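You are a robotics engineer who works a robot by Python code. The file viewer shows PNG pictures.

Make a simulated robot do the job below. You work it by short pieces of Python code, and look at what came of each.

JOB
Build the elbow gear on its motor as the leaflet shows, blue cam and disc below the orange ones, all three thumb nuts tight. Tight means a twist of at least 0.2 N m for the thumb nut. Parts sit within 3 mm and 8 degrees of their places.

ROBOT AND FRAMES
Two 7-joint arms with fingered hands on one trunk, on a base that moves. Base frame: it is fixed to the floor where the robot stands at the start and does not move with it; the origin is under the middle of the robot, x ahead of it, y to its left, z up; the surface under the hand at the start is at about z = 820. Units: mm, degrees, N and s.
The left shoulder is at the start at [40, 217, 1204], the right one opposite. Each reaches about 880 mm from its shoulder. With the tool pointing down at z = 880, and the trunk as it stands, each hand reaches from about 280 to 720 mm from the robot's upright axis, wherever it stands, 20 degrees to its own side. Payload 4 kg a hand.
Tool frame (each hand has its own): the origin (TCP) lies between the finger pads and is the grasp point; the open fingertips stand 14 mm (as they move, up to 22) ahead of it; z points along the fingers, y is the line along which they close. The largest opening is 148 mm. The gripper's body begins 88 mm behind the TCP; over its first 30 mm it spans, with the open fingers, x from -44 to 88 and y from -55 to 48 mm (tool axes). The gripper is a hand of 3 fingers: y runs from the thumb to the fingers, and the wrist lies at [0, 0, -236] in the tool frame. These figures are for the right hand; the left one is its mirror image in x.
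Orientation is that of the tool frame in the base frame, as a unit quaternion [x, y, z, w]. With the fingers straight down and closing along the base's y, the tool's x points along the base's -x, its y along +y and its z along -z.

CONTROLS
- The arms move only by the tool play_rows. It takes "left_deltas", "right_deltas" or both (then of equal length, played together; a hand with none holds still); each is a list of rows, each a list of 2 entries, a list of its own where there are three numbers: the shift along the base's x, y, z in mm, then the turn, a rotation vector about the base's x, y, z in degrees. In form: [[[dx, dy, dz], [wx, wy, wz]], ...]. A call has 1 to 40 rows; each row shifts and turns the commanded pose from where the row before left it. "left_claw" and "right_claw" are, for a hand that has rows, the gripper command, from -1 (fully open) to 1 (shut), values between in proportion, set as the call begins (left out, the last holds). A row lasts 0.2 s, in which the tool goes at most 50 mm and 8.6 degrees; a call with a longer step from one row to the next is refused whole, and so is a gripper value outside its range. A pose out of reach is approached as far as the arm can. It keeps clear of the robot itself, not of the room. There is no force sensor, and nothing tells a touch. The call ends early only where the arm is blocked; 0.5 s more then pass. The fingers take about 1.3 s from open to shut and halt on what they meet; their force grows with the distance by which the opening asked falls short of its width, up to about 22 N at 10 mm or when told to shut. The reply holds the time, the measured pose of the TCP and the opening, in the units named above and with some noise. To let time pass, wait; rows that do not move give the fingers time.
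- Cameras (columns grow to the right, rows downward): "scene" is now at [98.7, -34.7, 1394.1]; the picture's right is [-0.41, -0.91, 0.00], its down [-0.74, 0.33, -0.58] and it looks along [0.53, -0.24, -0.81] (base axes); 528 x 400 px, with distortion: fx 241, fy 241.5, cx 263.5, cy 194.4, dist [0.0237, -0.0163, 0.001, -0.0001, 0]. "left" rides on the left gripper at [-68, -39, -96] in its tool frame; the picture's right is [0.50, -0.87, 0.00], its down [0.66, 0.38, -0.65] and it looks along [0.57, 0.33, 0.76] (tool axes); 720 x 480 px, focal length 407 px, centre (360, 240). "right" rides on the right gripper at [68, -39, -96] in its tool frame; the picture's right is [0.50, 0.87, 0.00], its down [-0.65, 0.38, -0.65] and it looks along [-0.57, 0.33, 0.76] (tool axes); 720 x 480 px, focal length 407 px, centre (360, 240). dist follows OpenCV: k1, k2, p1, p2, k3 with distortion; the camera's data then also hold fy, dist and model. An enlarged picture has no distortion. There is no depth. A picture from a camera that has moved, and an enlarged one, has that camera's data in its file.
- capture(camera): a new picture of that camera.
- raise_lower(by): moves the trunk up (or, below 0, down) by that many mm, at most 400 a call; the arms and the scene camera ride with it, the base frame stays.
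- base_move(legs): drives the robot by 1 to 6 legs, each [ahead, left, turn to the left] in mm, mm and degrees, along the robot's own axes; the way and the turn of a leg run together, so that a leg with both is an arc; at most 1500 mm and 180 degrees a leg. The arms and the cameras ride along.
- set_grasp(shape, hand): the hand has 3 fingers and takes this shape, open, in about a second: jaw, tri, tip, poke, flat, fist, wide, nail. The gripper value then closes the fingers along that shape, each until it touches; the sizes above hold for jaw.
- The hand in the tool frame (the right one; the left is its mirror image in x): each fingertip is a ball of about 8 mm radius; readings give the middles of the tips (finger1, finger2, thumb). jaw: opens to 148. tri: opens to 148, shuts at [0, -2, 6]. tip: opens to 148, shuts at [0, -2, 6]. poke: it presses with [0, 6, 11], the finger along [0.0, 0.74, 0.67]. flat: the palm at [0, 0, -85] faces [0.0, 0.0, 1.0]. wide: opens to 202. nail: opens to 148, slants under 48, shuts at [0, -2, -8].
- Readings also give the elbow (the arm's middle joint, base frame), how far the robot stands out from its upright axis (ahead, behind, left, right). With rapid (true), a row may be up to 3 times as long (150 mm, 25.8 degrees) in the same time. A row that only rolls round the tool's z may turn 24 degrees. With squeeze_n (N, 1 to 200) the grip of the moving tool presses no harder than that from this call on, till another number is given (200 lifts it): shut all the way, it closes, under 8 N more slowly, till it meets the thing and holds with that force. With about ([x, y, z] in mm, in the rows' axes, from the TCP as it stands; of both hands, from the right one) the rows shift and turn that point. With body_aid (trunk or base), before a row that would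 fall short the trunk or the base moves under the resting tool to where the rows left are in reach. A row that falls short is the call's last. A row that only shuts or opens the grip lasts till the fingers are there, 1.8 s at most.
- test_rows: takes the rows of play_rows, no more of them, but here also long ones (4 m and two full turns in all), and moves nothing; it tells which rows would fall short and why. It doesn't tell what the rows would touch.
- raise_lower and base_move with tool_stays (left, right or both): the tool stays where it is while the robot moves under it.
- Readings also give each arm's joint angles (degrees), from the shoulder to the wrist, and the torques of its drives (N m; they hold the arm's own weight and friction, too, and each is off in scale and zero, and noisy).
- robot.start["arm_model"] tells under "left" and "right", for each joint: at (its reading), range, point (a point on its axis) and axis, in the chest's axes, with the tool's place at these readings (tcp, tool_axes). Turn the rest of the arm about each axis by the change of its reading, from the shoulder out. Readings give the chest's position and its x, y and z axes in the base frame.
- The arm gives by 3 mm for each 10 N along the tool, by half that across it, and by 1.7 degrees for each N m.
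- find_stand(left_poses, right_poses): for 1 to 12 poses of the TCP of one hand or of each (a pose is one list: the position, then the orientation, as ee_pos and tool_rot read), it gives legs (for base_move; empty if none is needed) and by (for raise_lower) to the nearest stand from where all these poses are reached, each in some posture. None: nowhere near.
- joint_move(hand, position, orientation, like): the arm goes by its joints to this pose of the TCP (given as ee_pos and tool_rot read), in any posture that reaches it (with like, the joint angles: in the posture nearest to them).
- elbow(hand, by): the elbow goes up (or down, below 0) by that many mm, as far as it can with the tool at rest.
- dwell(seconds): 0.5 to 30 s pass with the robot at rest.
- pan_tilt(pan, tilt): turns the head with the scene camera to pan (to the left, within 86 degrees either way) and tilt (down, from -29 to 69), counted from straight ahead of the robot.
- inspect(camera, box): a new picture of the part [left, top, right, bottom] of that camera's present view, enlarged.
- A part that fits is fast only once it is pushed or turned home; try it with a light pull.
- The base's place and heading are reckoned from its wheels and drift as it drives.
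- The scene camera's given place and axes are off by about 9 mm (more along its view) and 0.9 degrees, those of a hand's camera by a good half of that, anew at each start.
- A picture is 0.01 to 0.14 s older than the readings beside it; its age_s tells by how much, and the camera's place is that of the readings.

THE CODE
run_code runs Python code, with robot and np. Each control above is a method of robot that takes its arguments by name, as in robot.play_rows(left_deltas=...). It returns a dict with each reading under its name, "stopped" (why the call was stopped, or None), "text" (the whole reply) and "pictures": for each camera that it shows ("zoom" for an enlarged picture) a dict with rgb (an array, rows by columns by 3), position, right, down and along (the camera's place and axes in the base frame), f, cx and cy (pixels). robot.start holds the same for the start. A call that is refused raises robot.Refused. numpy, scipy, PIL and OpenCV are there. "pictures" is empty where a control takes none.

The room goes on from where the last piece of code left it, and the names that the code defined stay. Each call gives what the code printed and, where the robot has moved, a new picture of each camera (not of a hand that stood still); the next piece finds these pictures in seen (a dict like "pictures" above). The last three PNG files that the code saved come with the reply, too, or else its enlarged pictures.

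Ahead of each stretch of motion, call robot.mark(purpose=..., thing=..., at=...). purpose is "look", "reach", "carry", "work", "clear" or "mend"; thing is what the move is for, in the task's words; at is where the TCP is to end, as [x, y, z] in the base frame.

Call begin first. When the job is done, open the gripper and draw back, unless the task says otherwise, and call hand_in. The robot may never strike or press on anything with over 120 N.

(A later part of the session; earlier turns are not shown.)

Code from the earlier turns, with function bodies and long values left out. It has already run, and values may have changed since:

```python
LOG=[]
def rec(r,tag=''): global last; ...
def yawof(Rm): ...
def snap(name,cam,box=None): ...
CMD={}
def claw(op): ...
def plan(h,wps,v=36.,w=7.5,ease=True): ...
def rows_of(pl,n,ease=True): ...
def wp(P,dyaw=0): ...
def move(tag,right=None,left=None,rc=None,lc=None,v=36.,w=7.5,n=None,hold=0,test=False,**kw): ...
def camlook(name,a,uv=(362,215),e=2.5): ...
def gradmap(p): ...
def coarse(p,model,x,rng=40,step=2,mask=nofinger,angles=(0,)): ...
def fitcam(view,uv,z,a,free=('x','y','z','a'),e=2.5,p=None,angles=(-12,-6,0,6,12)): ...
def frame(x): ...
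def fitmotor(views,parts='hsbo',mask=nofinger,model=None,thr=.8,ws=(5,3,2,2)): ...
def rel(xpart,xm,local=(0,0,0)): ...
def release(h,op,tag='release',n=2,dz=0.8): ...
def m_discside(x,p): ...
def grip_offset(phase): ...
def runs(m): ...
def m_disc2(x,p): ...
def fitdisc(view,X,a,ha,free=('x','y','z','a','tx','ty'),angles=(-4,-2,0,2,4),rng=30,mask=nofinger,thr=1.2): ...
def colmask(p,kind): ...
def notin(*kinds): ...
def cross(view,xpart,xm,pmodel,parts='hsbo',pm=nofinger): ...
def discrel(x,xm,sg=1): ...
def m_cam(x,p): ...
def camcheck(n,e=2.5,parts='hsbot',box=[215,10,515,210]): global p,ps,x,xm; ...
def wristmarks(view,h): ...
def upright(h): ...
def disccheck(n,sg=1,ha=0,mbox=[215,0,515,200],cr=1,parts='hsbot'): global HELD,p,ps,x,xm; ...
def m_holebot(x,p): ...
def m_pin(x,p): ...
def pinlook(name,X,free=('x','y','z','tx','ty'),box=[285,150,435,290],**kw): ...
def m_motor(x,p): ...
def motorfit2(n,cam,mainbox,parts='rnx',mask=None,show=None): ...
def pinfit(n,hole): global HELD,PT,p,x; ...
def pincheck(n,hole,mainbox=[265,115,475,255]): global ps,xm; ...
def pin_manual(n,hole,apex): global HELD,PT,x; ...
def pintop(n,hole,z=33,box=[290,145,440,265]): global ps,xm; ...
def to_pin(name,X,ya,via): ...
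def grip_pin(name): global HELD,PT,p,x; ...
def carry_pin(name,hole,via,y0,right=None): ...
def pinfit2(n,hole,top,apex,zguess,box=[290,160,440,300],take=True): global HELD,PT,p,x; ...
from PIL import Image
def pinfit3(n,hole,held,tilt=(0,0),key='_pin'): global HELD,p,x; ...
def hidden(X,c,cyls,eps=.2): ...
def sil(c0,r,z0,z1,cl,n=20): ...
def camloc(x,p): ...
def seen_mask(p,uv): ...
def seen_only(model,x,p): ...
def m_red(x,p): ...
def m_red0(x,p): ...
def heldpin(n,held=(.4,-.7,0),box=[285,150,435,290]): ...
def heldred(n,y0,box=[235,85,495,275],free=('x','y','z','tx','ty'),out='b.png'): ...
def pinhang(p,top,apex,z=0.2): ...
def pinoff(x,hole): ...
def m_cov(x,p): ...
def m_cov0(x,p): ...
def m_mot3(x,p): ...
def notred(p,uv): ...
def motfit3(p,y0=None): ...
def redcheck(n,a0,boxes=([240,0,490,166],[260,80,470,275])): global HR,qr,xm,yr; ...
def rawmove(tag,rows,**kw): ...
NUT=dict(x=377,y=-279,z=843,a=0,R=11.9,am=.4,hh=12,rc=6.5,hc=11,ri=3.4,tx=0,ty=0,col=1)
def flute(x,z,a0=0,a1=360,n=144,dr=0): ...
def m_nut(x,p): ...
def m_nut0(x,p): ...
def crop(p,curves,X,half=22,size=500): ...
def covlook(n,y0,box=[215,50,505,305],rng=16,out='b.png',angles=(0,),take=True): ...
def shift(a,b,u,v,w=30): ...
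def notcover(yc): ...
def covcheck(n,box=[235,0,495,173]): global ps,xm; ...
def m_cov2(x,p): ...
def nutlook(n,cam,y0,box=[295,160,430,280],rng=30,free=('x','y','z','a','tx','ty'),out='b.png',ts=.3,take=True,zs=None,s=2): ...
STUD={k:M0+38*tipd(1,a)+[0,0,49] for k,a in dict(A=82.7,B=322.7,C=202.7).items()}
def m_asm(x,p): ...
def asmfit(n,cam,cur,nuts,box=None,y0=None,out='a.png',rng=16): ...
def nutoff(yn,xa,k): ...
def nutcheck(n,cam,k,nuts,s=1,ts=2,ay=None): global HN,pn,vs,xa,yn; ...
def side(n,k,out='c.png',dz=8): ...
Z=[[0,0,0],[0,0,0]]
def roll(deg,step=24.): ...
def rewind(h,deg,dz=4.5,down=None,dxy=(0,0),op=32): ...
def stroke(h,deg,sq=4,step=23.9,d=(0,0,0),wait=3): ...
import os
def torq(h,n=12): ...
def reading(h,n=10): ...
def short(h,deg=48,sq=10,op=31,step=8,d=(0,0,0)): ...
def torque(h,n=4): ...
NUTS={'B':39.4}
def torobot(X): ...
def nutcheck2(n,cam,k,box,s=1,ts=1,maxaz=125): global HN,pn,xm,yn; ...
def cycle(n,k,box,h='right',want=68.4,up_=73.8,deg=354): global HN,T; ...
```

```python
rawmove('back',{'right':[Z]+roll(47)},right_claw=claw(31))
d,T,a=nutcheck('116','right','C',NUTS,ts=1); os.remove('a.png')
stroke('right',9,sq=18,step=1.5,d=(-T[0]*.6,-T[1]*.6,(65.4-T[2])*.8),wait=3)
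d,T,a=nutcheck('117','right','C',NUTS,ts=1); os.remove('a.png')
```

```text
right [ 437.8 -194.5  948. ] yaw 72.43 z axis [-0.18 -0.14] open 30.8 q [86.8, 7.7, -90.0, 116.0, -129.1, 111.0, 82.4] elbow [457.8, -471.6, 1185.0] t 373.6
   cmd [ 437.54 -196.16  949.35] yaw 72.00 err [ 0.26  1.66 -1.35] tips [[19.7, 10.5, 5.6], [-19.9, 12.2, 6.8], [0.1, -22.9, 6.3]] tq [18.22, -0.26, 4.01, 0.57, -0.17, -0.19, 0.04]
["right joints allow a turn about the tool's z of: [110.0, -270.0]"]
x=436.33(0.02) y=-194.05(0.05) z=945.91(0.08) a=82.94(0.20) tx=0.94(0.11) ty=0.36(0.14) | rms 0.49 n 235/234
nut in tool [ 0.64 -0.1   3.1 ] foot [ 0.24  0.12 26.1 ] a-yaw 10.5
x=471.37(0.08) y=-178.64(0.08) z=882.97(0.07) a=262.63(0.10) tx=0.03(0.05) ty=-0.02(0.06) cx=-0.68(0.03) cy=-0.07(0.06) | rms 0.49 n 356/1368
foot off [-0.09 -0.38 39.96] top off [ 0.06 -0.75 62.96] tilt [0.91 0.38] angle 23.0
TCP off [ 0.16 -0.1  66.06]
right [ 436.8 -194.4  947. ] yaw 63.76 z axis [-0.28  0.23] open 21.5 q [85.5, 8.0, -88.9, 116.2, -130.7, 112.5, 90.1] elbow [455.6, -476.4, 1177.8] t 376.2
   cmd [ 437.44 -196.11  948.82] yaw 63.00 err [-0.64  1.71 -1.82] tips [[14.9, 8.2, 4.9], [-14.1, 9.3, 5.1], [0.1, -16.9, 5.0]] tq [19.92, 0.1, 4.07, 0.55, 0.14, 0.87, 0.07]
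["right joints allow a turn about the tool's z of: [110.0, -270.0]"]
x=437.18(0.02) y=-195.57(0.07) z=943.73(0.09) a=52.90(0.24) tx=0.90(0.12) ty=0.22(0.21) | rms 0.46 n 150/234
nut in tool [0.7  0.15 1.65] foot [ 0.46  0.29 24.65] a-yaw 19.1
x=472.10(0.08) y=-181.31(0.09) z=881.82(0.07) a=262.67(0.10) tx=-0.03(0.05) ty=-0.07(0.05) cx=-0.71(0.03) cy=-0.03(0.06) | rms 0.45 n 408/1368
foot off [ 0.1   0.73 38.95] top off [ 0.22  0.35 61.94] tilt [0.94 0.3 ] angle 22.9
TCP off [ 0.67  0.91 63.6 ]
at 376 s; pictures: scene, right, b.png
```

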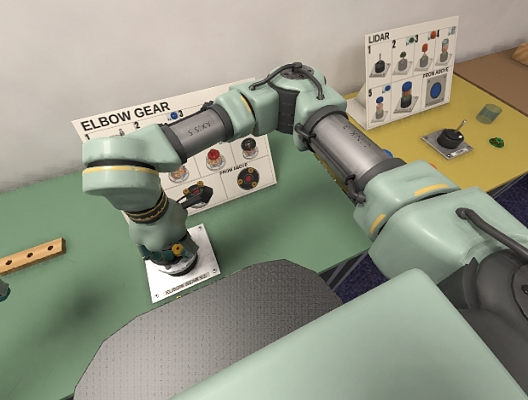

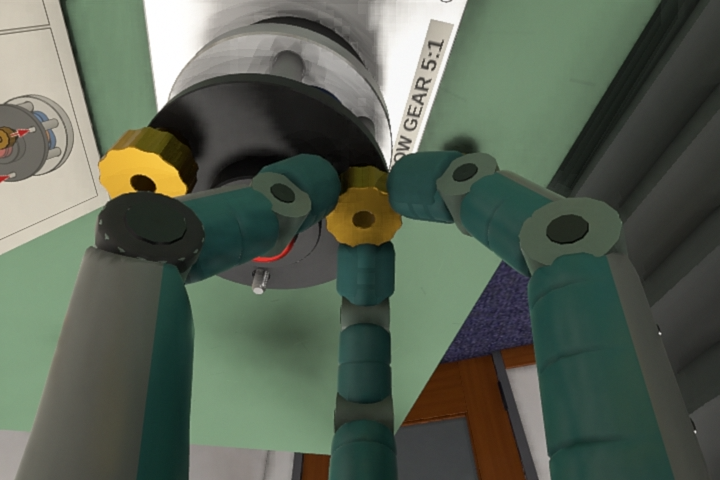

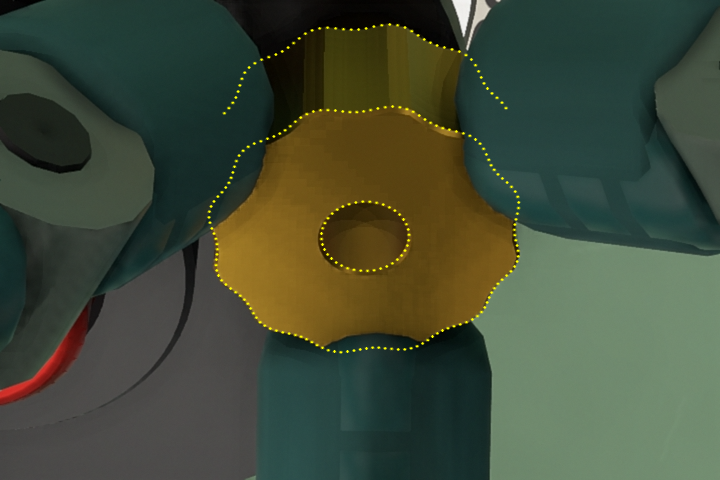

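```python
rawmove('tighten',dict(right=roll(-12,2)))
d,T,a=nutcheck('118','right','C',NUTS,ts=1); os.remove('a.png')
torque('right',1)
```

```text
right [ 436.9 -194.6  947.3] yaw 52.10 z axis [-0.46 -0.1 ] open 21.4 q [83.1, 7.7, -86.9, 115.9, -133.9, 116.4, 99.5] elbow [456.9, -474.0, 1163.9] t 377.7
   cmd [ 437.44 -196.11  948.82] yaw 51.00 err [-0.54  1.51 -1.52] tips [[15.4, 7.0, 5.1], [-12.6, 10.9, 4.7], [0.1, -16.9, 5.0]] tq [19.34, -1.79, 5.26, 0.73, 0.24, 0.44, 0.27]
["right joints allow a turn about the tool's z of: [90.0, -290.0]"]
x=436.92(0.02) y=-195.25(0.07) z=944.95(0.10) a=49.96(0.27) tx=0.88(0.13) ty=-0.11(0.22) | rms 0.48 n 143/234
nut in tool [0.61 0.25 1.81] foot [ 0.19  0.33 24.8 ] a-yaw 28.0
x=472.30(0.08) y=-179.92(0.06) z=882.04(0.05) a=262.72(0.10) tx=-0.04(0.04) ty=-0.08(0.05) cx=-0.71(0.03) cy=0.02(0.06) | rms 0.47 n 402/1368
foot off [-0.22 -0.32 39.96] top off [-0.23 -0.69 62.96] tilt [ 0.92 -0.03] angle 19.9
TCP off [ 0.35 -0.36 64.76]
j7 [0.21] mean 0.210 yaw [52.1] tips [[15.4, 7.0, 5.1], [-13.3, 9.6, 5.0], [0.1, -16.9, 5.0]]
at 378 s; pictures: scene, right, b.png
```

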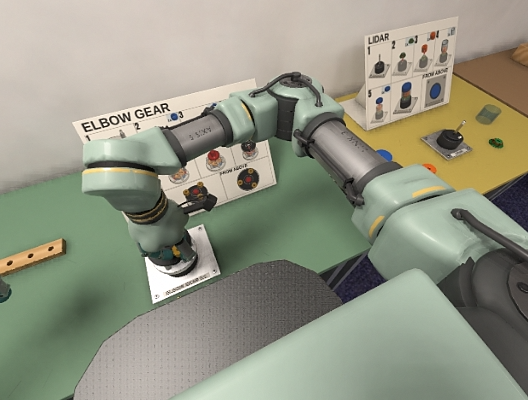

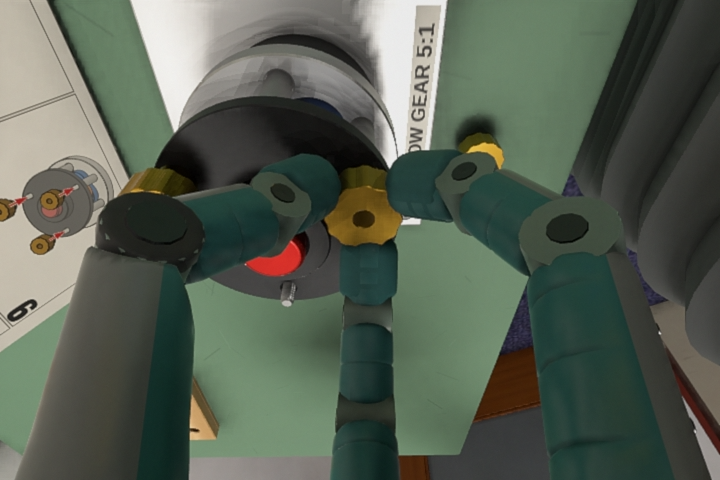

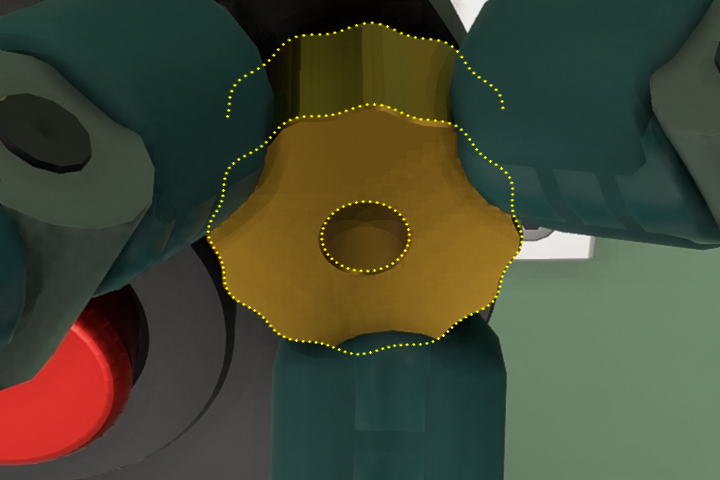

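```python
rawmove('tighten',dict(right=roll(-7,1)))
d,T,a=nutcheck('119','right','C',NUTS,ts=1); os.remove('a.png')
torque('right',1)
```

```text
right [ 436.6 -194.7  947. ] yaw 44.92 z axis [-0.51  0.04] open 21.3 q [82.2, 7.7, -86.1, 115.8, -135.2, 117.9, 105.7] elbow [454.2, -475.5, 1157.5] t 380.0
   cmd [ 437.44 -196.11  948.82] yaw 44.00 err [-0.84  1.41 -1.82] tips [[15.1, 8.4, 4.9], [-14.7, 8.9, 5.7], [0.1, -16.9, 5.0]] tq [17.95, -1.76, 4.33, 0.74, 0.02, 0.13, 0.37]
["right joints allow a turn about the tool's z of: [90.0, -290.0]"]
x=435.89(0.02) y=-194.79(0.08) z=944.32(0.11) a=41.28(0.28) tx=0.92(0.14) ty=-0.02(0.22) | rms 0.50 n 146/234
nut in tool [0.3  0.05 1.5 ] foot [-0.11  0.11 24.49] a-yaw 26.4
x=470.97(0.08) y=-179.37(0.07) z=881.35(0.06) a=262.77(0.10) tx=-0.01(0.04) ty=0.09(0.05) cx=-0.70(0.03) cy=0.08(0.06) | rms 0.49 n 398/1368
foot off [-0.11 -0.35 39.91] top off [-0.16 -0.72 62.91] tilt [ 0.92 -0.12] angle 11.2
TCP off [ 0.1  -0.54 64.41]
j7 [0.39] mean 0.390 yaw [44.92] tips [[15.1, 8.4, 4.9], [-14.7, 8.9, 5.7], [0.1, -16.9, 5.0]]
at 381 s; pictures: scene, right, b.png
```

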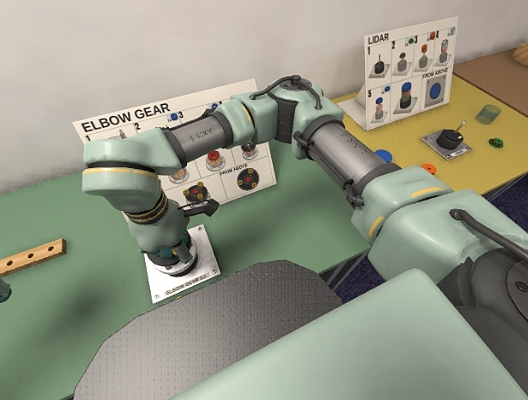

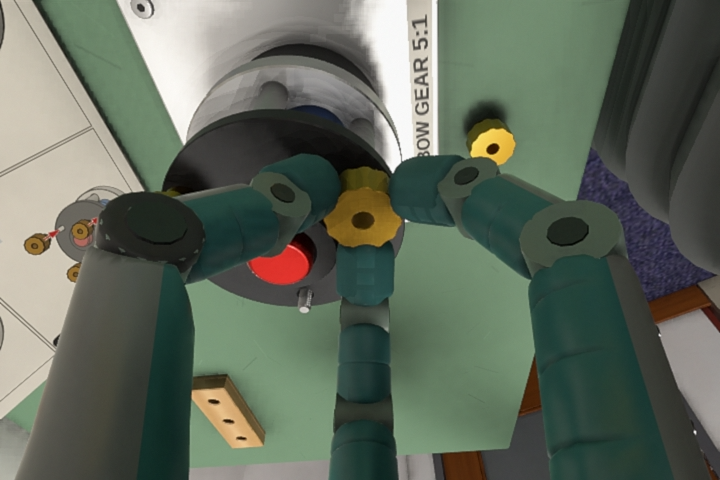

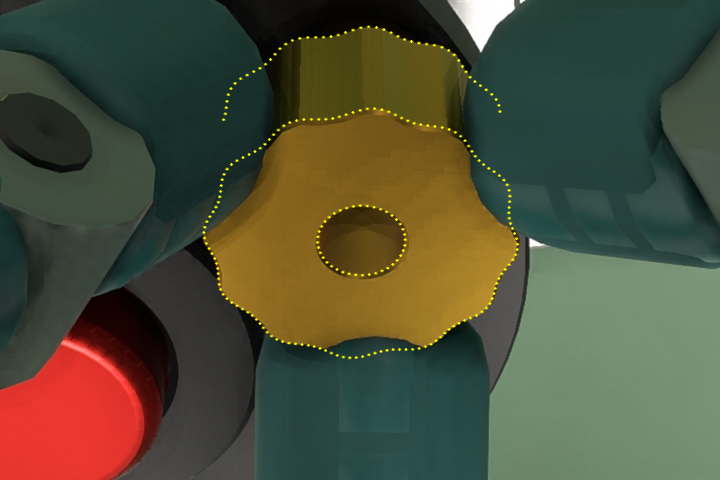

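```python
NUTS['C']=39.3
PR=CMD['right'][0].copy(); TB=np.array([502.6,-204.2,949.2])
robot.mark(purpose='clear',thing='thumb nut',at=[PR[0],PR[1],966])
rawmove('open',{'right':[Z]},right_claw=claw(33))
HN=np.array([0,0,2.]); d,T,a=nutcheck('120','right','C',{'B':39.3},ts=1)
robot.mark(purpose='reach',thing='thumb nut',at=list(TB))
move('to B',right=[wp([PR[0],PR[1],966]),wp([PR[0]+8,PR[1]-1,970],4),wp([TB[0]-6,TB[1],970],20),wp([TB[0],TB[1],965],2.5),wp(TB)],v=15,w=8)
HN=np.array([0,0,2.]); d,T,a=nutcheck('121','right','B',NUTS,ts=1)
```

```text
right [ 436.4 -194.2  946.7] yaw 44.31 z axis [-0.51  0.04] open 33.5 q [82.1, 7.7, -86.0, 115.8, -135.3, 118.0, 106.2] elbow [455.4, -472.2, 1159.4] t 381.9
   cmd [ 437.44 -196.11  948.82] yaw 44.00 err [-1.04  1.91 -2.12] tips [[21.3, 11.2, 6.4], [-20.7, 13.2, 5.4], [0.1, -24.6, 5.3]] tq [18.74, -0.32, 4.27, 0.83, 0.0, 0.02, -0.01]
["right joints allow a turn about the tool's z of: [90.0, -290.0]"]
x=437.23(0.02) y=-195.98(0.05) z=943.94(0.08) a=42.61(0.20) tx=0.26(0.13) ty=1.09(0.13) | rms 0.50 n 222/234
nut in tool [ 0.41 -0.55  0.99] foot [ 0.49 -0.28 23.99] a-yaw 28.3
x=471.84(0.08) y=-181.69(0.07) z=881.65(0.06) a=262.79(0.10) tx=-0.10(0.04) ty=-0.05(0.05) cx=-0.78(0.03) cy=0.10(0.06) | rms 0.48 n 435/1368
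foot off [ 0.02  0.47 39.3 ] top off [ 0.48  0.33 62.3 ] tilt [0.36 1.14] angle 12.5
TCP off [ 0.4   1.   63.29]
right [ 503.2 -203.8  946.7] yaw 70.88 z axis [-0.16  0.03] open 34.0 q [87.2, 8.8, -90.5, 103.5, -128.1, 109.0, 71.5] elbow [454.5, -480.7, 1189.6] t 384.3
   cmd [ 502.6 -204.2  949.2] yaw 70.50 err [ 0.6  0.4 -2.5] tips [[21.3, 11.2, 6.4], [-21.1, 12.5, 6.8], [0.1, -24.6, 5.3]]
["right joints allow a turn about the tool's z of: [120.0, -250.0]"]
x=502.95(0.02) y=-204.07(0.05) z=945.46(0.08) a=59.75(0.21) tx=0.81(0.11) ty=0.31(0.14) | rms 0.48 n 219/234
nut in tool [-0.01 -0.42  1.78] foot [-0.29 -0.23 24.78] a-yaw 18.9
x=472.57(0.08) y=-181.39(0.09) z=883.34(0.07) a=262.47(0.10) tx=0.06(0.05) ty=-0.02(0.05) cx=-0.67(0.03) cy=-0.24(0.06) | rms 0.46 n 374/1368
foot off [ 0.13  0.84 39.14] top off [ 0.27  0.54 62.14] tilt [0.75 0.34] angle 30.0
TCP off [-0.13  0.66 63.92]
at 384 s; pictures: scene, right, b.png, a.png
```

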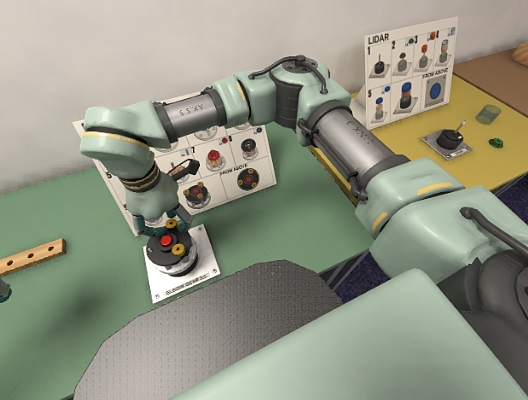

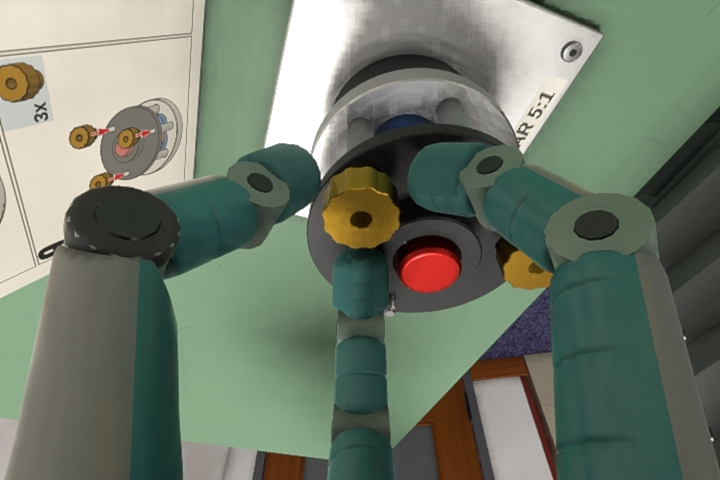

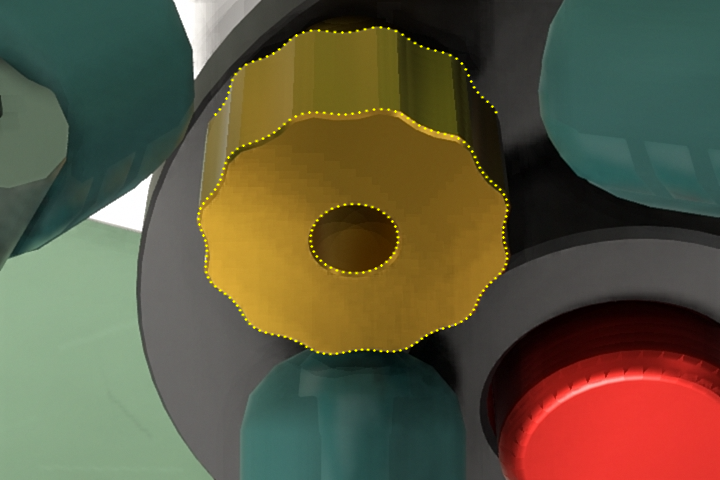

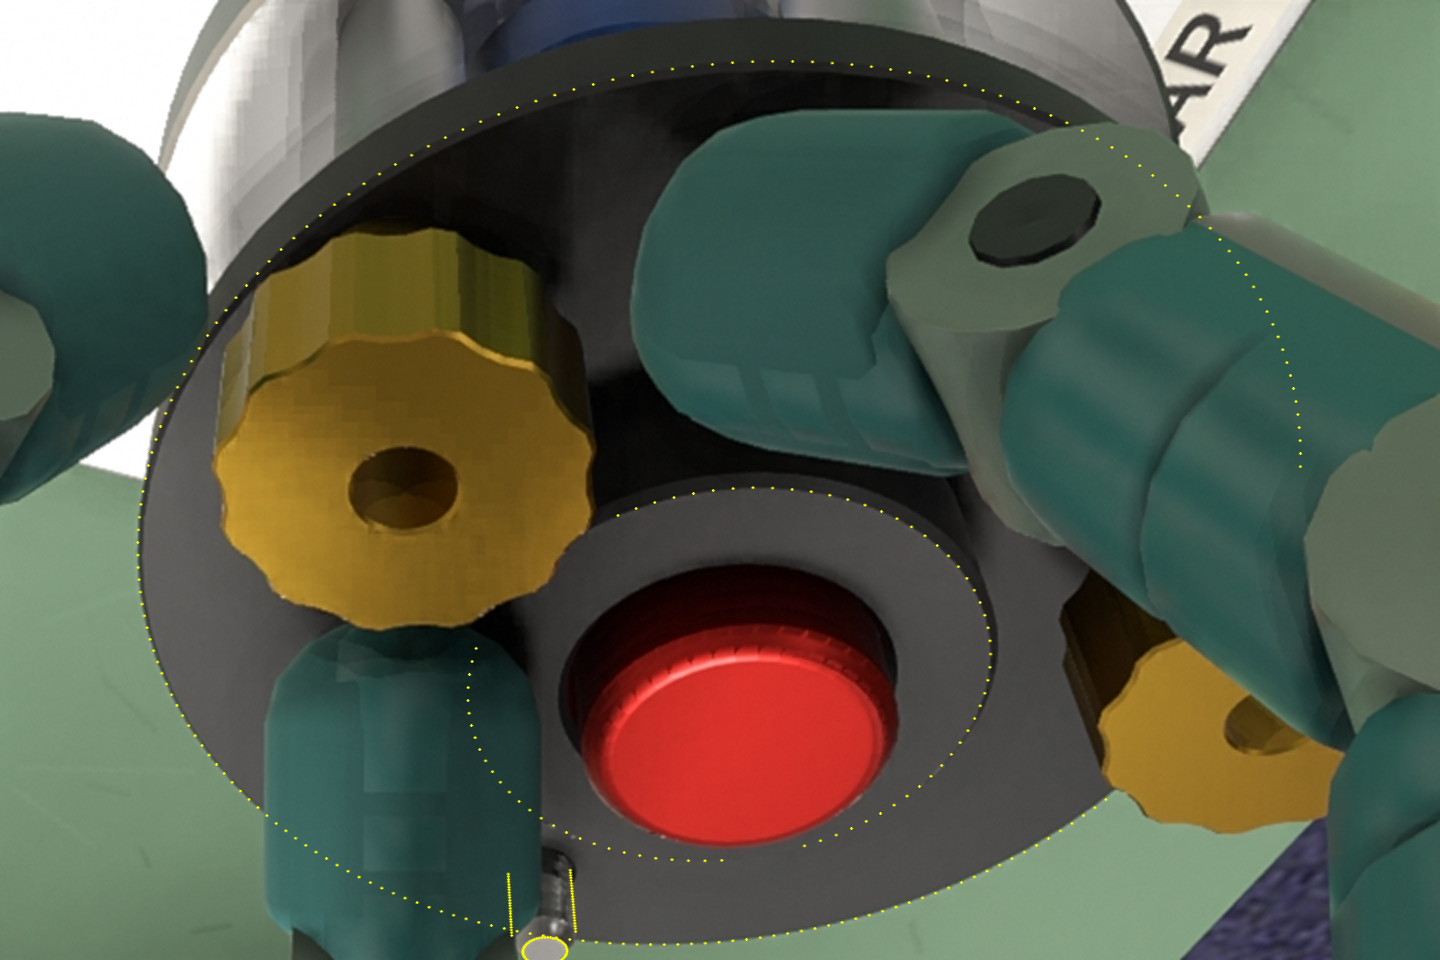

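```python
robot.mark(purpose='work',thing='thumb nut',at=list(CMD['right'][0]))
rawmove('finish B',dict(right=[[[0,-.3,.3],[0,0,0]]]+[Z]*3+roll(-9,1.5)+roll(-8,1)),right_claw=1,squeeze_n=18)
d,T,a=nutcheck('122','right','B',NUTS,ts=1); os.remove('a.png')
torque('right',1)
```

```text
right [ 503.6 -203.8  946.8] yaw 54.26 z axis [-0.2 -0.1] open 21.3 q [85.6, 8.7, -88.6, 103.3, -130.7, 112.0, 86.4] elbow [456.2, -480.7, 1179.6] t 389.0
   cmd [ 502.6 -204.5  949.5] yaw 53.50 err [ 1.   0.7 -2.7] tips [[15.3, 7.0, 6.3], [-12.4, 9.8, 6.1], [0.4, -17.2, 5.4]] tq [22.17, -0.36, 4.8, -0.15, -0.24, -0.06, 0.26]
["right joints allow a turn about the tool's z of: [110.0, -270.0]"]
x=502.42(0.02) y=-203.63(0.07) z=944.36(0.10) a=58.36(0.28) tx=0.85(0.13) ty=-0.03(0.24) | rms 0.48 n 142/234
nut in tool [0.05 0.03 1.74] foot [-0.36  0.19 24.73] a-yaw 4.2
x=471.98(0.07) y=-180.99(0.08) z=882.10(0.06) a=262.56(0.10) tx=-0.01(0.04) ty=-0.02(0.05) cx=-0.68(0.03) cy=-0.15(0.06) | rms 0.44 n 394/1368
foot off [ 0.29  0.8  39.25] top off [ 0.29  0.45 62.24] tilt [ 0.86 -0.01] angle 28.5
TCP off [ 0.34  0.48 63.98]
j7 [0.26] mean 0.260 yaw [54.26] tips [[15.3, 7.0, 6.3], [-13.5, 9.2, 5.8], [0.4, -17.2, 5.4]]
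at 389 s; pictures: scene, right, b.png
```

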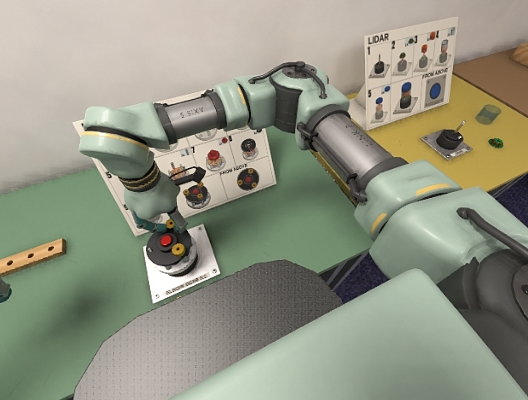

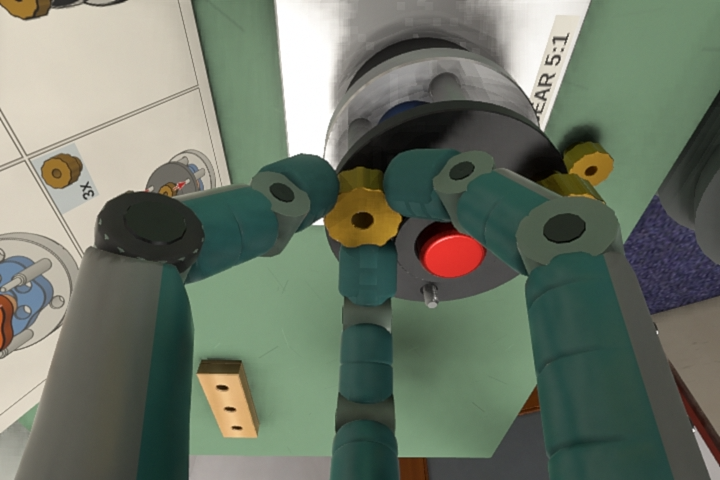

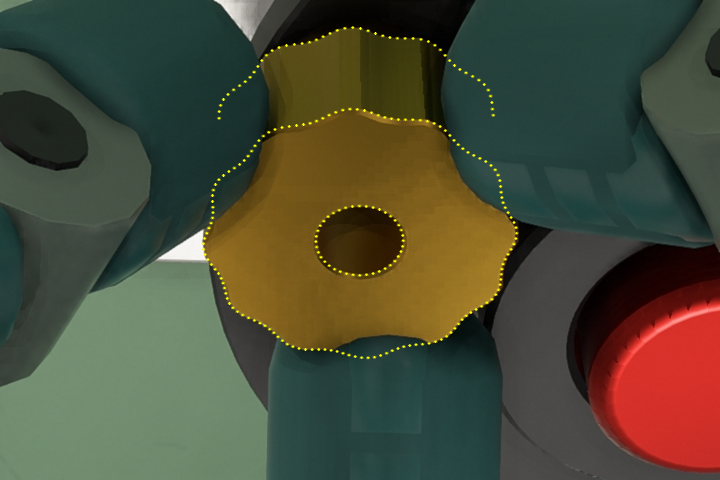

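```python
rawmove('finish B',dict(right=roll(-4,.6)))
d,T,a=nutcheck('123','right','B',NUTS,ts=1); os.remove('a.png')
torque('right',1)
```

```text
right [ 507.1 -202.5  952.4] yaw 49.80 z axis [0.62 0.29] open 11.2 q [85.7, 8.7, -87.7, 103.4, -131.6, 112.8, 90.3] elbow [454.5, -482.2, 1177.9] t 391.4
   cmd [ 502.6 -204.5  949.5] yaw 49.50 err [4.5 2.  2.9] tips [[-2.6, 1.4, -0.6], [-11.3, -6.0, 3.0], [0.2, -16.1, 5.9]] tq [14.14, -3.26, 1.97, 2.34, 1.44, 1.36, -0.04]
["right joints allow a turn about the tool's z of: [100.0, -270.0]"]
x=503.83(0.04) y=-205.18(0.61) z=955.64(0.92) a=57.09(0.57) tx=-0.71(0.33) ty=-0.34(0.42) | rms 0.62 n 39/234
nut in tool [ 2.61  0.16 -4.08] foot [ 2.94 -0.01 18.92] a-yaw 7.2
x=470.54(0.08) y=-180.72(0.09) z=882.23(0.07) a=262.61(0.10) tx=0.05(0.06) ty=-0.06(0.06) cx=-0.54(0.04) cy=-0.10(0.06) | rms 0.38 n 288/1368
foot off [ 3.29 -1.62 50.4 ] top off [ 3.18 -1.32 73.4 ] tilt [-0.75 -0.28] angle 27.2
TCP off [ 5.01  0.59 69.34]
j7 [-0.02] mean -0.020 yaw [49.9] tips [[-3.5, 1.5, -0.4], [-10.4, -7.0, 4.3], [0.2, -13.9, 5.1]]
at 392 s; pictures: scene, right, b.png
```

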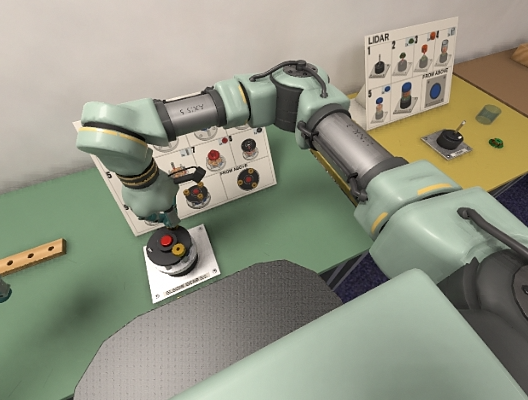

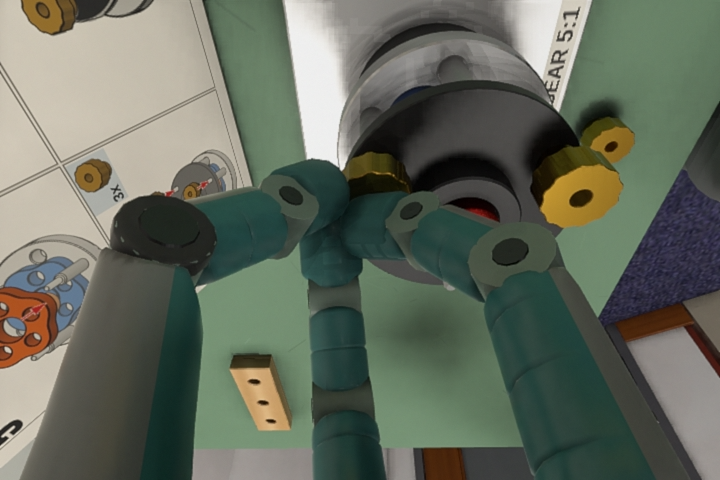

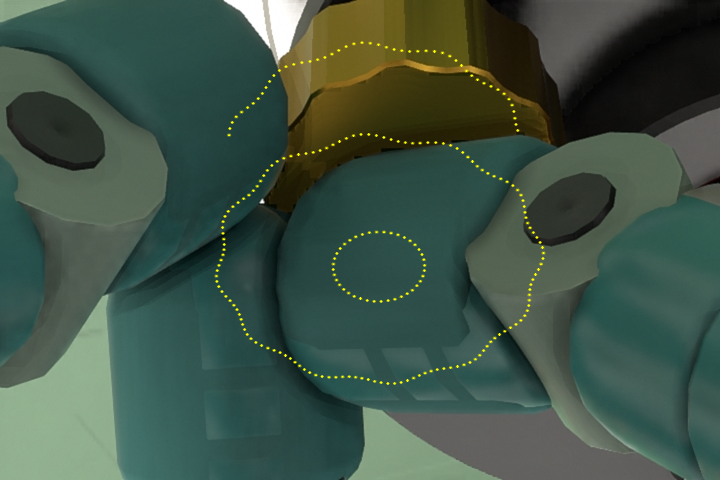

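```python
PR=CMD['right'][0].copy()
robot.mark(purpose='clear',thing='thumb nut',at=[PR[0],PR[1],966])
move('off B',right=[wp([PR[0],PR[1],965])],n=3,rc=claw(40))
yn=dict(NUT,col=0,x=STUD['B'][0],y=STUD['B'][1],z=944,a=59)
yn,pn=nutlook('124n','right',yn,box=[295,125,430,245],ts=1,s=1)
xa,vs=asmfit('124','right','B',dict(B=39.3,C=39.3)); d,t,a=nutoff(yn,xa,'B')
```

```text
right [ 503.  -204.4  963.6] yaw 49.95 z axis [-0.15  0.06] open 40.7 q [86.9, 8.7, -87.1, 103.5, -130.1, 113.9, 89.8] elbow [455.5, -479.7, 1189.6] t 393.0
   cmd [ 502.6 -204.5  965. ] yaw 49.50 err [ 0.4  0.1 -1.4] tips [[26.2, 15.3, 6.5], [-25.4, 14.4, 6.3], [-0.5, -27.4, 5.2]]
["right joints allow a turn about the tool's z of: [100.0, -270.0]"]
x=501.57(0.01) y=-203.35(0.06) z=944.23(0.10) a=59.65(0.22) tx=-0.06(0.15) ty=0.88(0.16) | rms 0.51 n 224/234
nut in tool [ 0.08  0.54 18.04] foot [ 0.29  0.75 41.04] a-yaw 9.6
x=470.90(0.07) y=-180.80(0.08) z=881.94(0.06) a=262.60(0.10) tx=-0.02(0.04) ty=0.03(0.05) cx=-0.65(0.03) cy=-0.10(0.06) | rms 0.43 n 478/1368
foot off [ 0.11  0.49 39.3 ] top off [ 0.45  0.51 62.29] tilt [-0.05  0.85] angle 29.7
at 393 s; pictures: scene, right, b.png, a.png
```

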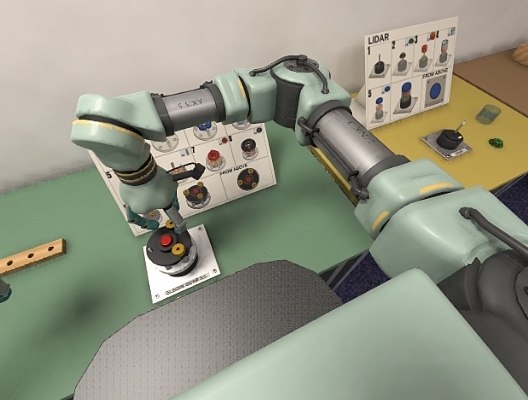

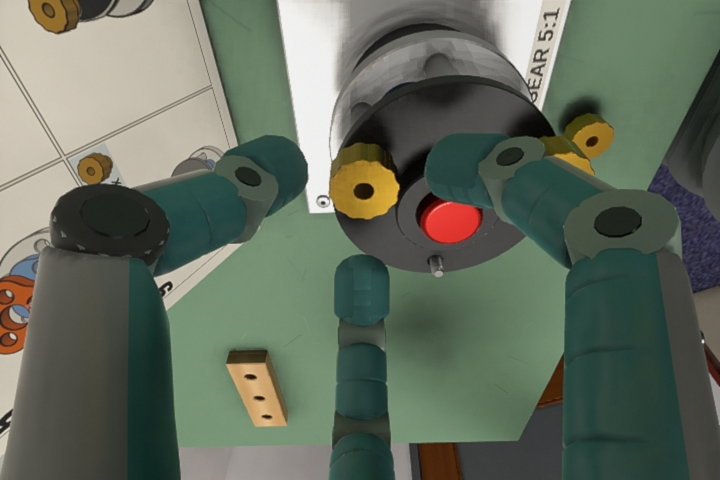

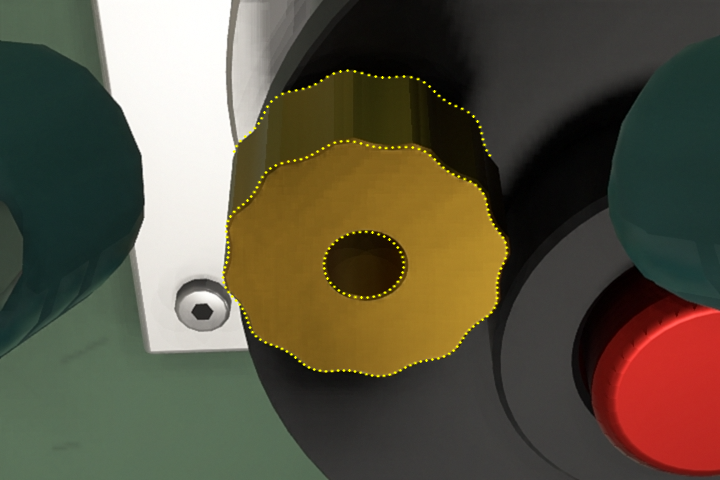

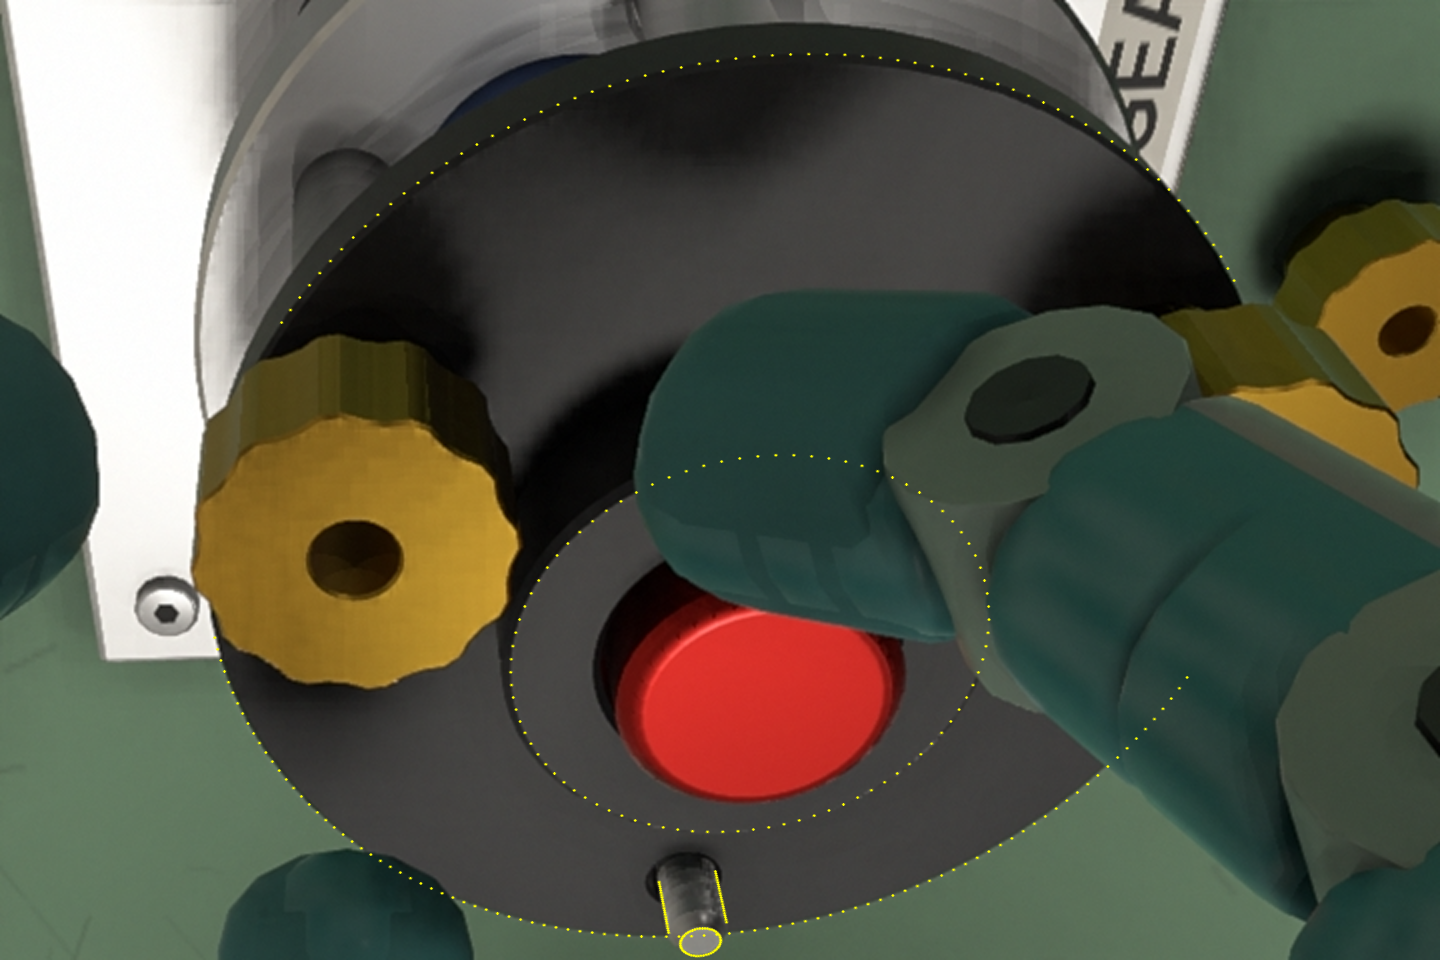

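```python
import inspect as _i
for c in ['scene','left','right']:
    p=snap('r0'+c,c); Image.fromarray(p['rgb']).resize((p['rgb'].shape[1]*3//2,p['rgb'].shape[0]*3//2)).save(c+'.png')
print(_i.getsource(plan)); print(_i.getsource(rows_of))
print(last['text'])
for t,r in LOG[-60:]:
    print(t, {h:(np.round(r['cmd'][h][0],1),round(yawof(r['cmd'][h][1]),1)) for h in r.get('cmd',{})} )
```

```text
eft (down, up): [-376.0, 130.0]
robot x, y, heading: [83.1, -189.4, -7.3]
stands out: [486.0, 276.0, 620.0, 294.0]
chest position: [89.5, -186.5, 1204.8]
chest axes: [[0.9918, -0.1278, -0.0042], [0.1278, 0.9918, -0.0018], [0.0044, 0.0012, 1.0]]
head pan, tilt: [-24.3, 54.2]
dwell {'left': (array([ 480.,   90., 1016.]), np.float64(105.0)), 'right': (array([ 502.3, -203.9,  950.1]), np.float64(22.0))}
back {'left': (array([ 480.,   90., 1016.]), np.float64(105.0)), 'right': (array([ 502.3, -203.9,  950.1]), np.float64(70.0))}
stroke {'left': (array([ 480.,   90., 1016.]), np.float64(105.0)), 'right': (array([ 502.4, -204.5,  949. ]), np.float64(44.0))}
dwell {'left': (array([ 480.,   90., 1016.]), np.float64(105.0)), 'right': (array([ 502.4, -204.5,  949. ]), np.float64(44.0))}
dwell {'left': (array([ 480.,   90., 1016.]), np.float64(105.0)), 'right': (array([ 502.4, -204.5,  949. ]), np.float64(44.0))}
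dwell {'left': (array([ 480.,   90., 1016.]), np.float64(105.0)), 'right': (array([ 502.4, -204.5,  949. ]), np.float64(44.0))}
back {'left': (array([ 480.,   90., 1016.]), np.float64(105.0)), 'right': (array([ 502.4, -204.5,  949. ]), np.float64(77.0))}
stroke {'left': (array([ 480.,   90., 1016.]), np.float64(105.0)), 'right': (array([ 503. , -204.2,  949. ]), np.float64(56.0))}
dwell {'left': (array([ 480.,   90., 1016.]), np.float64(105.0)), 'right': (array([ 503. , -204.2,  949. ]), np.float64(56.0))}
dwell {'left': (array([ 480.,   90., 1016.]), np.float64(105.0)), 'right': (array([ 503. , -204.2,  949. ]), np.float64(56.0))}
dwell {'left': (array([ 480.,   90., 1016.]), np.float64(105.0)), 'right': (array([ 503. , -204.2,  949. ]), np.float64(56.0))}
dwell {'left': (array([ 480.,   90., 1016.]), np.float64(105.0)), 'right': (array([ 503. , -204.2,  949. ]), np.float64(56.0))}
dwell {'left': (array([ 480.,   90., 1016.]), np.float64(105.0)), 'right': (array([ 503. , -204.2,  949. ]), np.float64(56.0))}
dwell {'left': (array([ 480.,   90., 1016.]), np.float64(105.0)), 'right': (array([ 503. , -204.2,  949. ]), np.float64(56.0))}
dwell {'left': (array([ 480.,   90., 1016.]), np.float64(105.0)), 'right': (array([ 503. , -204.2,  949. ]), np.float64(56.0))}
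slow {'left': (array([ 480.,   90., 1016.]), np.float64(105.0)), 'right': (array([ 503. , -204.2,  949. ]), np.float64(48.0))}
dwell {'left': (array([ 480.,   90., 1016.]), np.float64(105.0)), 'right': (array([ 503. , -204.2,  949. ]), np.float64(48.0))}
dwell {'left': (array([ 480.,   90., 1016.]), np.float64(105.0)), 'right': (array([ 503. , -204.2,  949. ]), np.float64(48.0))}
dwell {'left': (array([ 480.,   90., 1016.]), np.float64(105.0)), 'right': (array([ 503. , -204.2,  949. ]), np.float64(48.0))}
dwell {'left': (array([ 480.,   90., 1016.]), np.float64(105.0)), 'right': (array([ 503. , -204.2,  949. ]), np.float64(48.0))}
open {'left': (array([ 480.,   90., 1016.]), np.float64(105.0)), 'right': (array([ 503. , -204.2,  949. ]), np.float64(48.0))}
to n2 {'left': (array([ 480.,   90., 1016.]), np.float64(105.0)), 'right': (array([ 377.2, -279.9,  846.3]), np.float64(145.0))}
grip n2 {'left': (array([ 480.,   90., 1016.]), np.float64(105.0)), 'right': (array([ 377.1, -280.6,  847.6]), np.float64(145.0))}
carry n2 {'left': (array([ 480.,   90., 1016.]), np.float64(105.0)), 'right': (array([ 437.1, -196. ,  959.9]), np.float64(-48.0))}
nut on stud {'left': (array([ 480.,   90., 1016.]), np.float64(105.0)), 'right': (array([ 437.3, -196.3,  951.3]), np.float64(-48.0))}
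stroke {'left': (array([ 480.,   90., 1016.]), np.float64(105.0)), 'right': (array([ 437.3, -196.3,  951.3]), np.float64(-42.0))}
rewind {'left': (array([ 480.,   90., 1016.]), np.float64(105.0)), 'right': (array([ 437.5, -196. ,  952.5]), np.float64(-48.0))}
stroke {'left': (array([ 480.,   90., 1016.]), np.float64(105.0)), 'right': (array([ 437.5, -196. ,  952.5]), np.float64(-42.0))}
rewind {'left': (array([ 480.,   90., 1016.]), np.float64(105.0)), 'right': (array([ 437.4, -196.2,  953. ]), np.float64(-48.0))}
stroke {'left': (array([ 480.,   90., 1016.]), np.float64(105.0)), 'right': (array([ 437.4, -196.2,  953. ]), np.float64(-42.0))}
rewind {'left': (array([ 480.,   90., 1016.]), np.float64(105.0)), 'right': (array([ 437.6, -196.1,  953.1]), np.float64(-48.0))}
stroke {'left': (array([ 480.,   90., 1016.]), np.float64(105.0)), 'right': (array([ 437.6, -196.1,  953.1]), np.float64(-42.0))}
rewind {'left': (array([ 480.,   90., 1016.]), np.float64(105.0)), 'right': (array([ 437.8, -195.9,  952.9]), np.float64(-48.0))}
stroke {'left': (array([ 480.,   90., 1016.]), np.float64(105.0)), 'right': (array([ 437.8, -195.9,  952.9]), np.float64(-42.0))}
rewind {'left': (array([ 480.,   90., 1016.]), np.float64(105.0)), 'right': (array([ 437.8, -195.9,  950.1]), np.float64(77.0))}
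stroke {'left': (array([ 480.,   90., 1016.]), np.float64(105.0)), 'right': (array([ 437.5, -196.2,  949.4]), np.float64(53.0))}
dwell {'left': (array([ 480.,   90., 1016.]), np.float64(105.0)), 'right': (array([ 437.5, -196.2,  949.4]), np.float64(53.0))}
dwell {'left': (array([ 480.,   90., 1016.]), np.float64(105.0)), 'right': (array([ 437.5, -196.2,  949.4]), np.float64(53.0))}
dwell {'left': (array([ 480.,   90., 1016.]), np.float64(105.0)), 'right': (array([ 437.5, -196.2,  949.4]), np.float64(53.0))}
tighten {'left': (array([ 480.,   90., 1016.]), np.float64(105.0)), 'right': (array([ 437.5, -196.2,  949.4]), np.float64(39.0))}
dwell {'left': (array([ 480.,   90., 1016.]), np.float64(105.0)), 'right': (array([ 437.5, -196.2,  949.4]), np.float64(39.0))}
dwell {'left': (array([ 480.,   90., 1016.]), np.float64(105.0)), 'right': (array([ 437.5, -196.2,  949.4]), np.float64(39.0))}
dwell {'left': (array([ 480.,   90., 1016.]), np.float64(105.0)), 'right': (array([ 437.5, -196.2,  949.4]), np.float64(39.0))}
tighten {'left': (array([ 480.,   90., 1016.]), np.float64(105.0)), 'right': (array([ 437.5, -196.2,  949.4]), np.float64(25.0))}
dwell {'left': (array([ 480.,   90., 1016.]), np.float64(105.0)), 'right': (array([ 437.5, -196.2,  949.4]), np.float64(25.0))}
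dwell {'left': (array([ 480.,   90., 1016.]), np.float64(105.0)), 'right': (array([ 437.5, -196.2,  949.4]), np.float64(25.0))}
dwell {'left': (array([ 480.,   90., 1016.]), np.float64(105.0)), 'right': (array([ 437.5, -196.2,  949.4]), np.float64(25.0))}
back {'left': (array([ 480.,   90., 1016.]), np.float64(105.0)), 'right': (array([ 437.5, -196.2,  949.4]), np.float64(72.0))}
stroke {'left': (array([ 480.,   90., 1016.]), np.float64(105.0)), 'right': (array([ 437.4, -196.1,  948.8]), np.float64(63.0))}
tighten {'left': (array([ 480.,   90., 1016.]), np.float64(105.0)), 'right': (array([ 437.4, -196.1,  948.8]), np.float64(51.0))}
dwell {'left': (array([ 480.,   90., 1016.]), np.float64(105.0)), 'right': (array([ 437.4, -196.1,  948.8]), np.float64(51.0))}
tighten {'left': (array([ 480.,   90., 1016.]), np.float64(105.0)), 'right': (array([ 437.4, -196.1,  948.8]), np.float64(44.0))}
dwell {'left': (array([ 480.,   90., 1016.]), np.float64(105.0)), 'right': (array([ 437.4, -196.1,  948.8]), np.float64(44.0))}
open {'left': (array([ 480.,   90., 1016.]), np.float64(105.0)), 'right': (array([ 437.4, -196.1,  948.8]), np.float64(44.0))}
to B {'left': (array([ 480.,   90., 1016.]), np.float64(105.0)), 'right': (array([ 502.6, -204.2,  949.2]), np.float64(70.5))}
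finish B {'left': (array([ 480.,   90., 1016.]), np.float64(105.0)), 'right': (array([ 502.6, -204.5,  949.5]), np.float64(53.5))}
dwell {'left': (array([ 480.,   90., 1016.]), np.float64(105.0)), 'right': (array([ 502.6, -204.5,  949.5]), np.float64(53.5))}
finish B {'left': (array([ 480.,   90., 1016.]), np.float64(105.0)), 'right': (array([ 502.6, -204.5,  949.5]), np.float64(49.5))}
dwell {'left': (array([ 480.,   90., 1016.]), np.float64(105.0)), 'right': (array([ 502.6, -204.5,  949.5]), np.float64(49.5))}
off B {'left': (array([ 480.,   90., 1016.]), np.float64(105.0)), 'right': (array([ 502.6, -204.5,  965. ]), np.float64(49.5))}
at 393 s; pictures: scene.png, left.png, right.png
```

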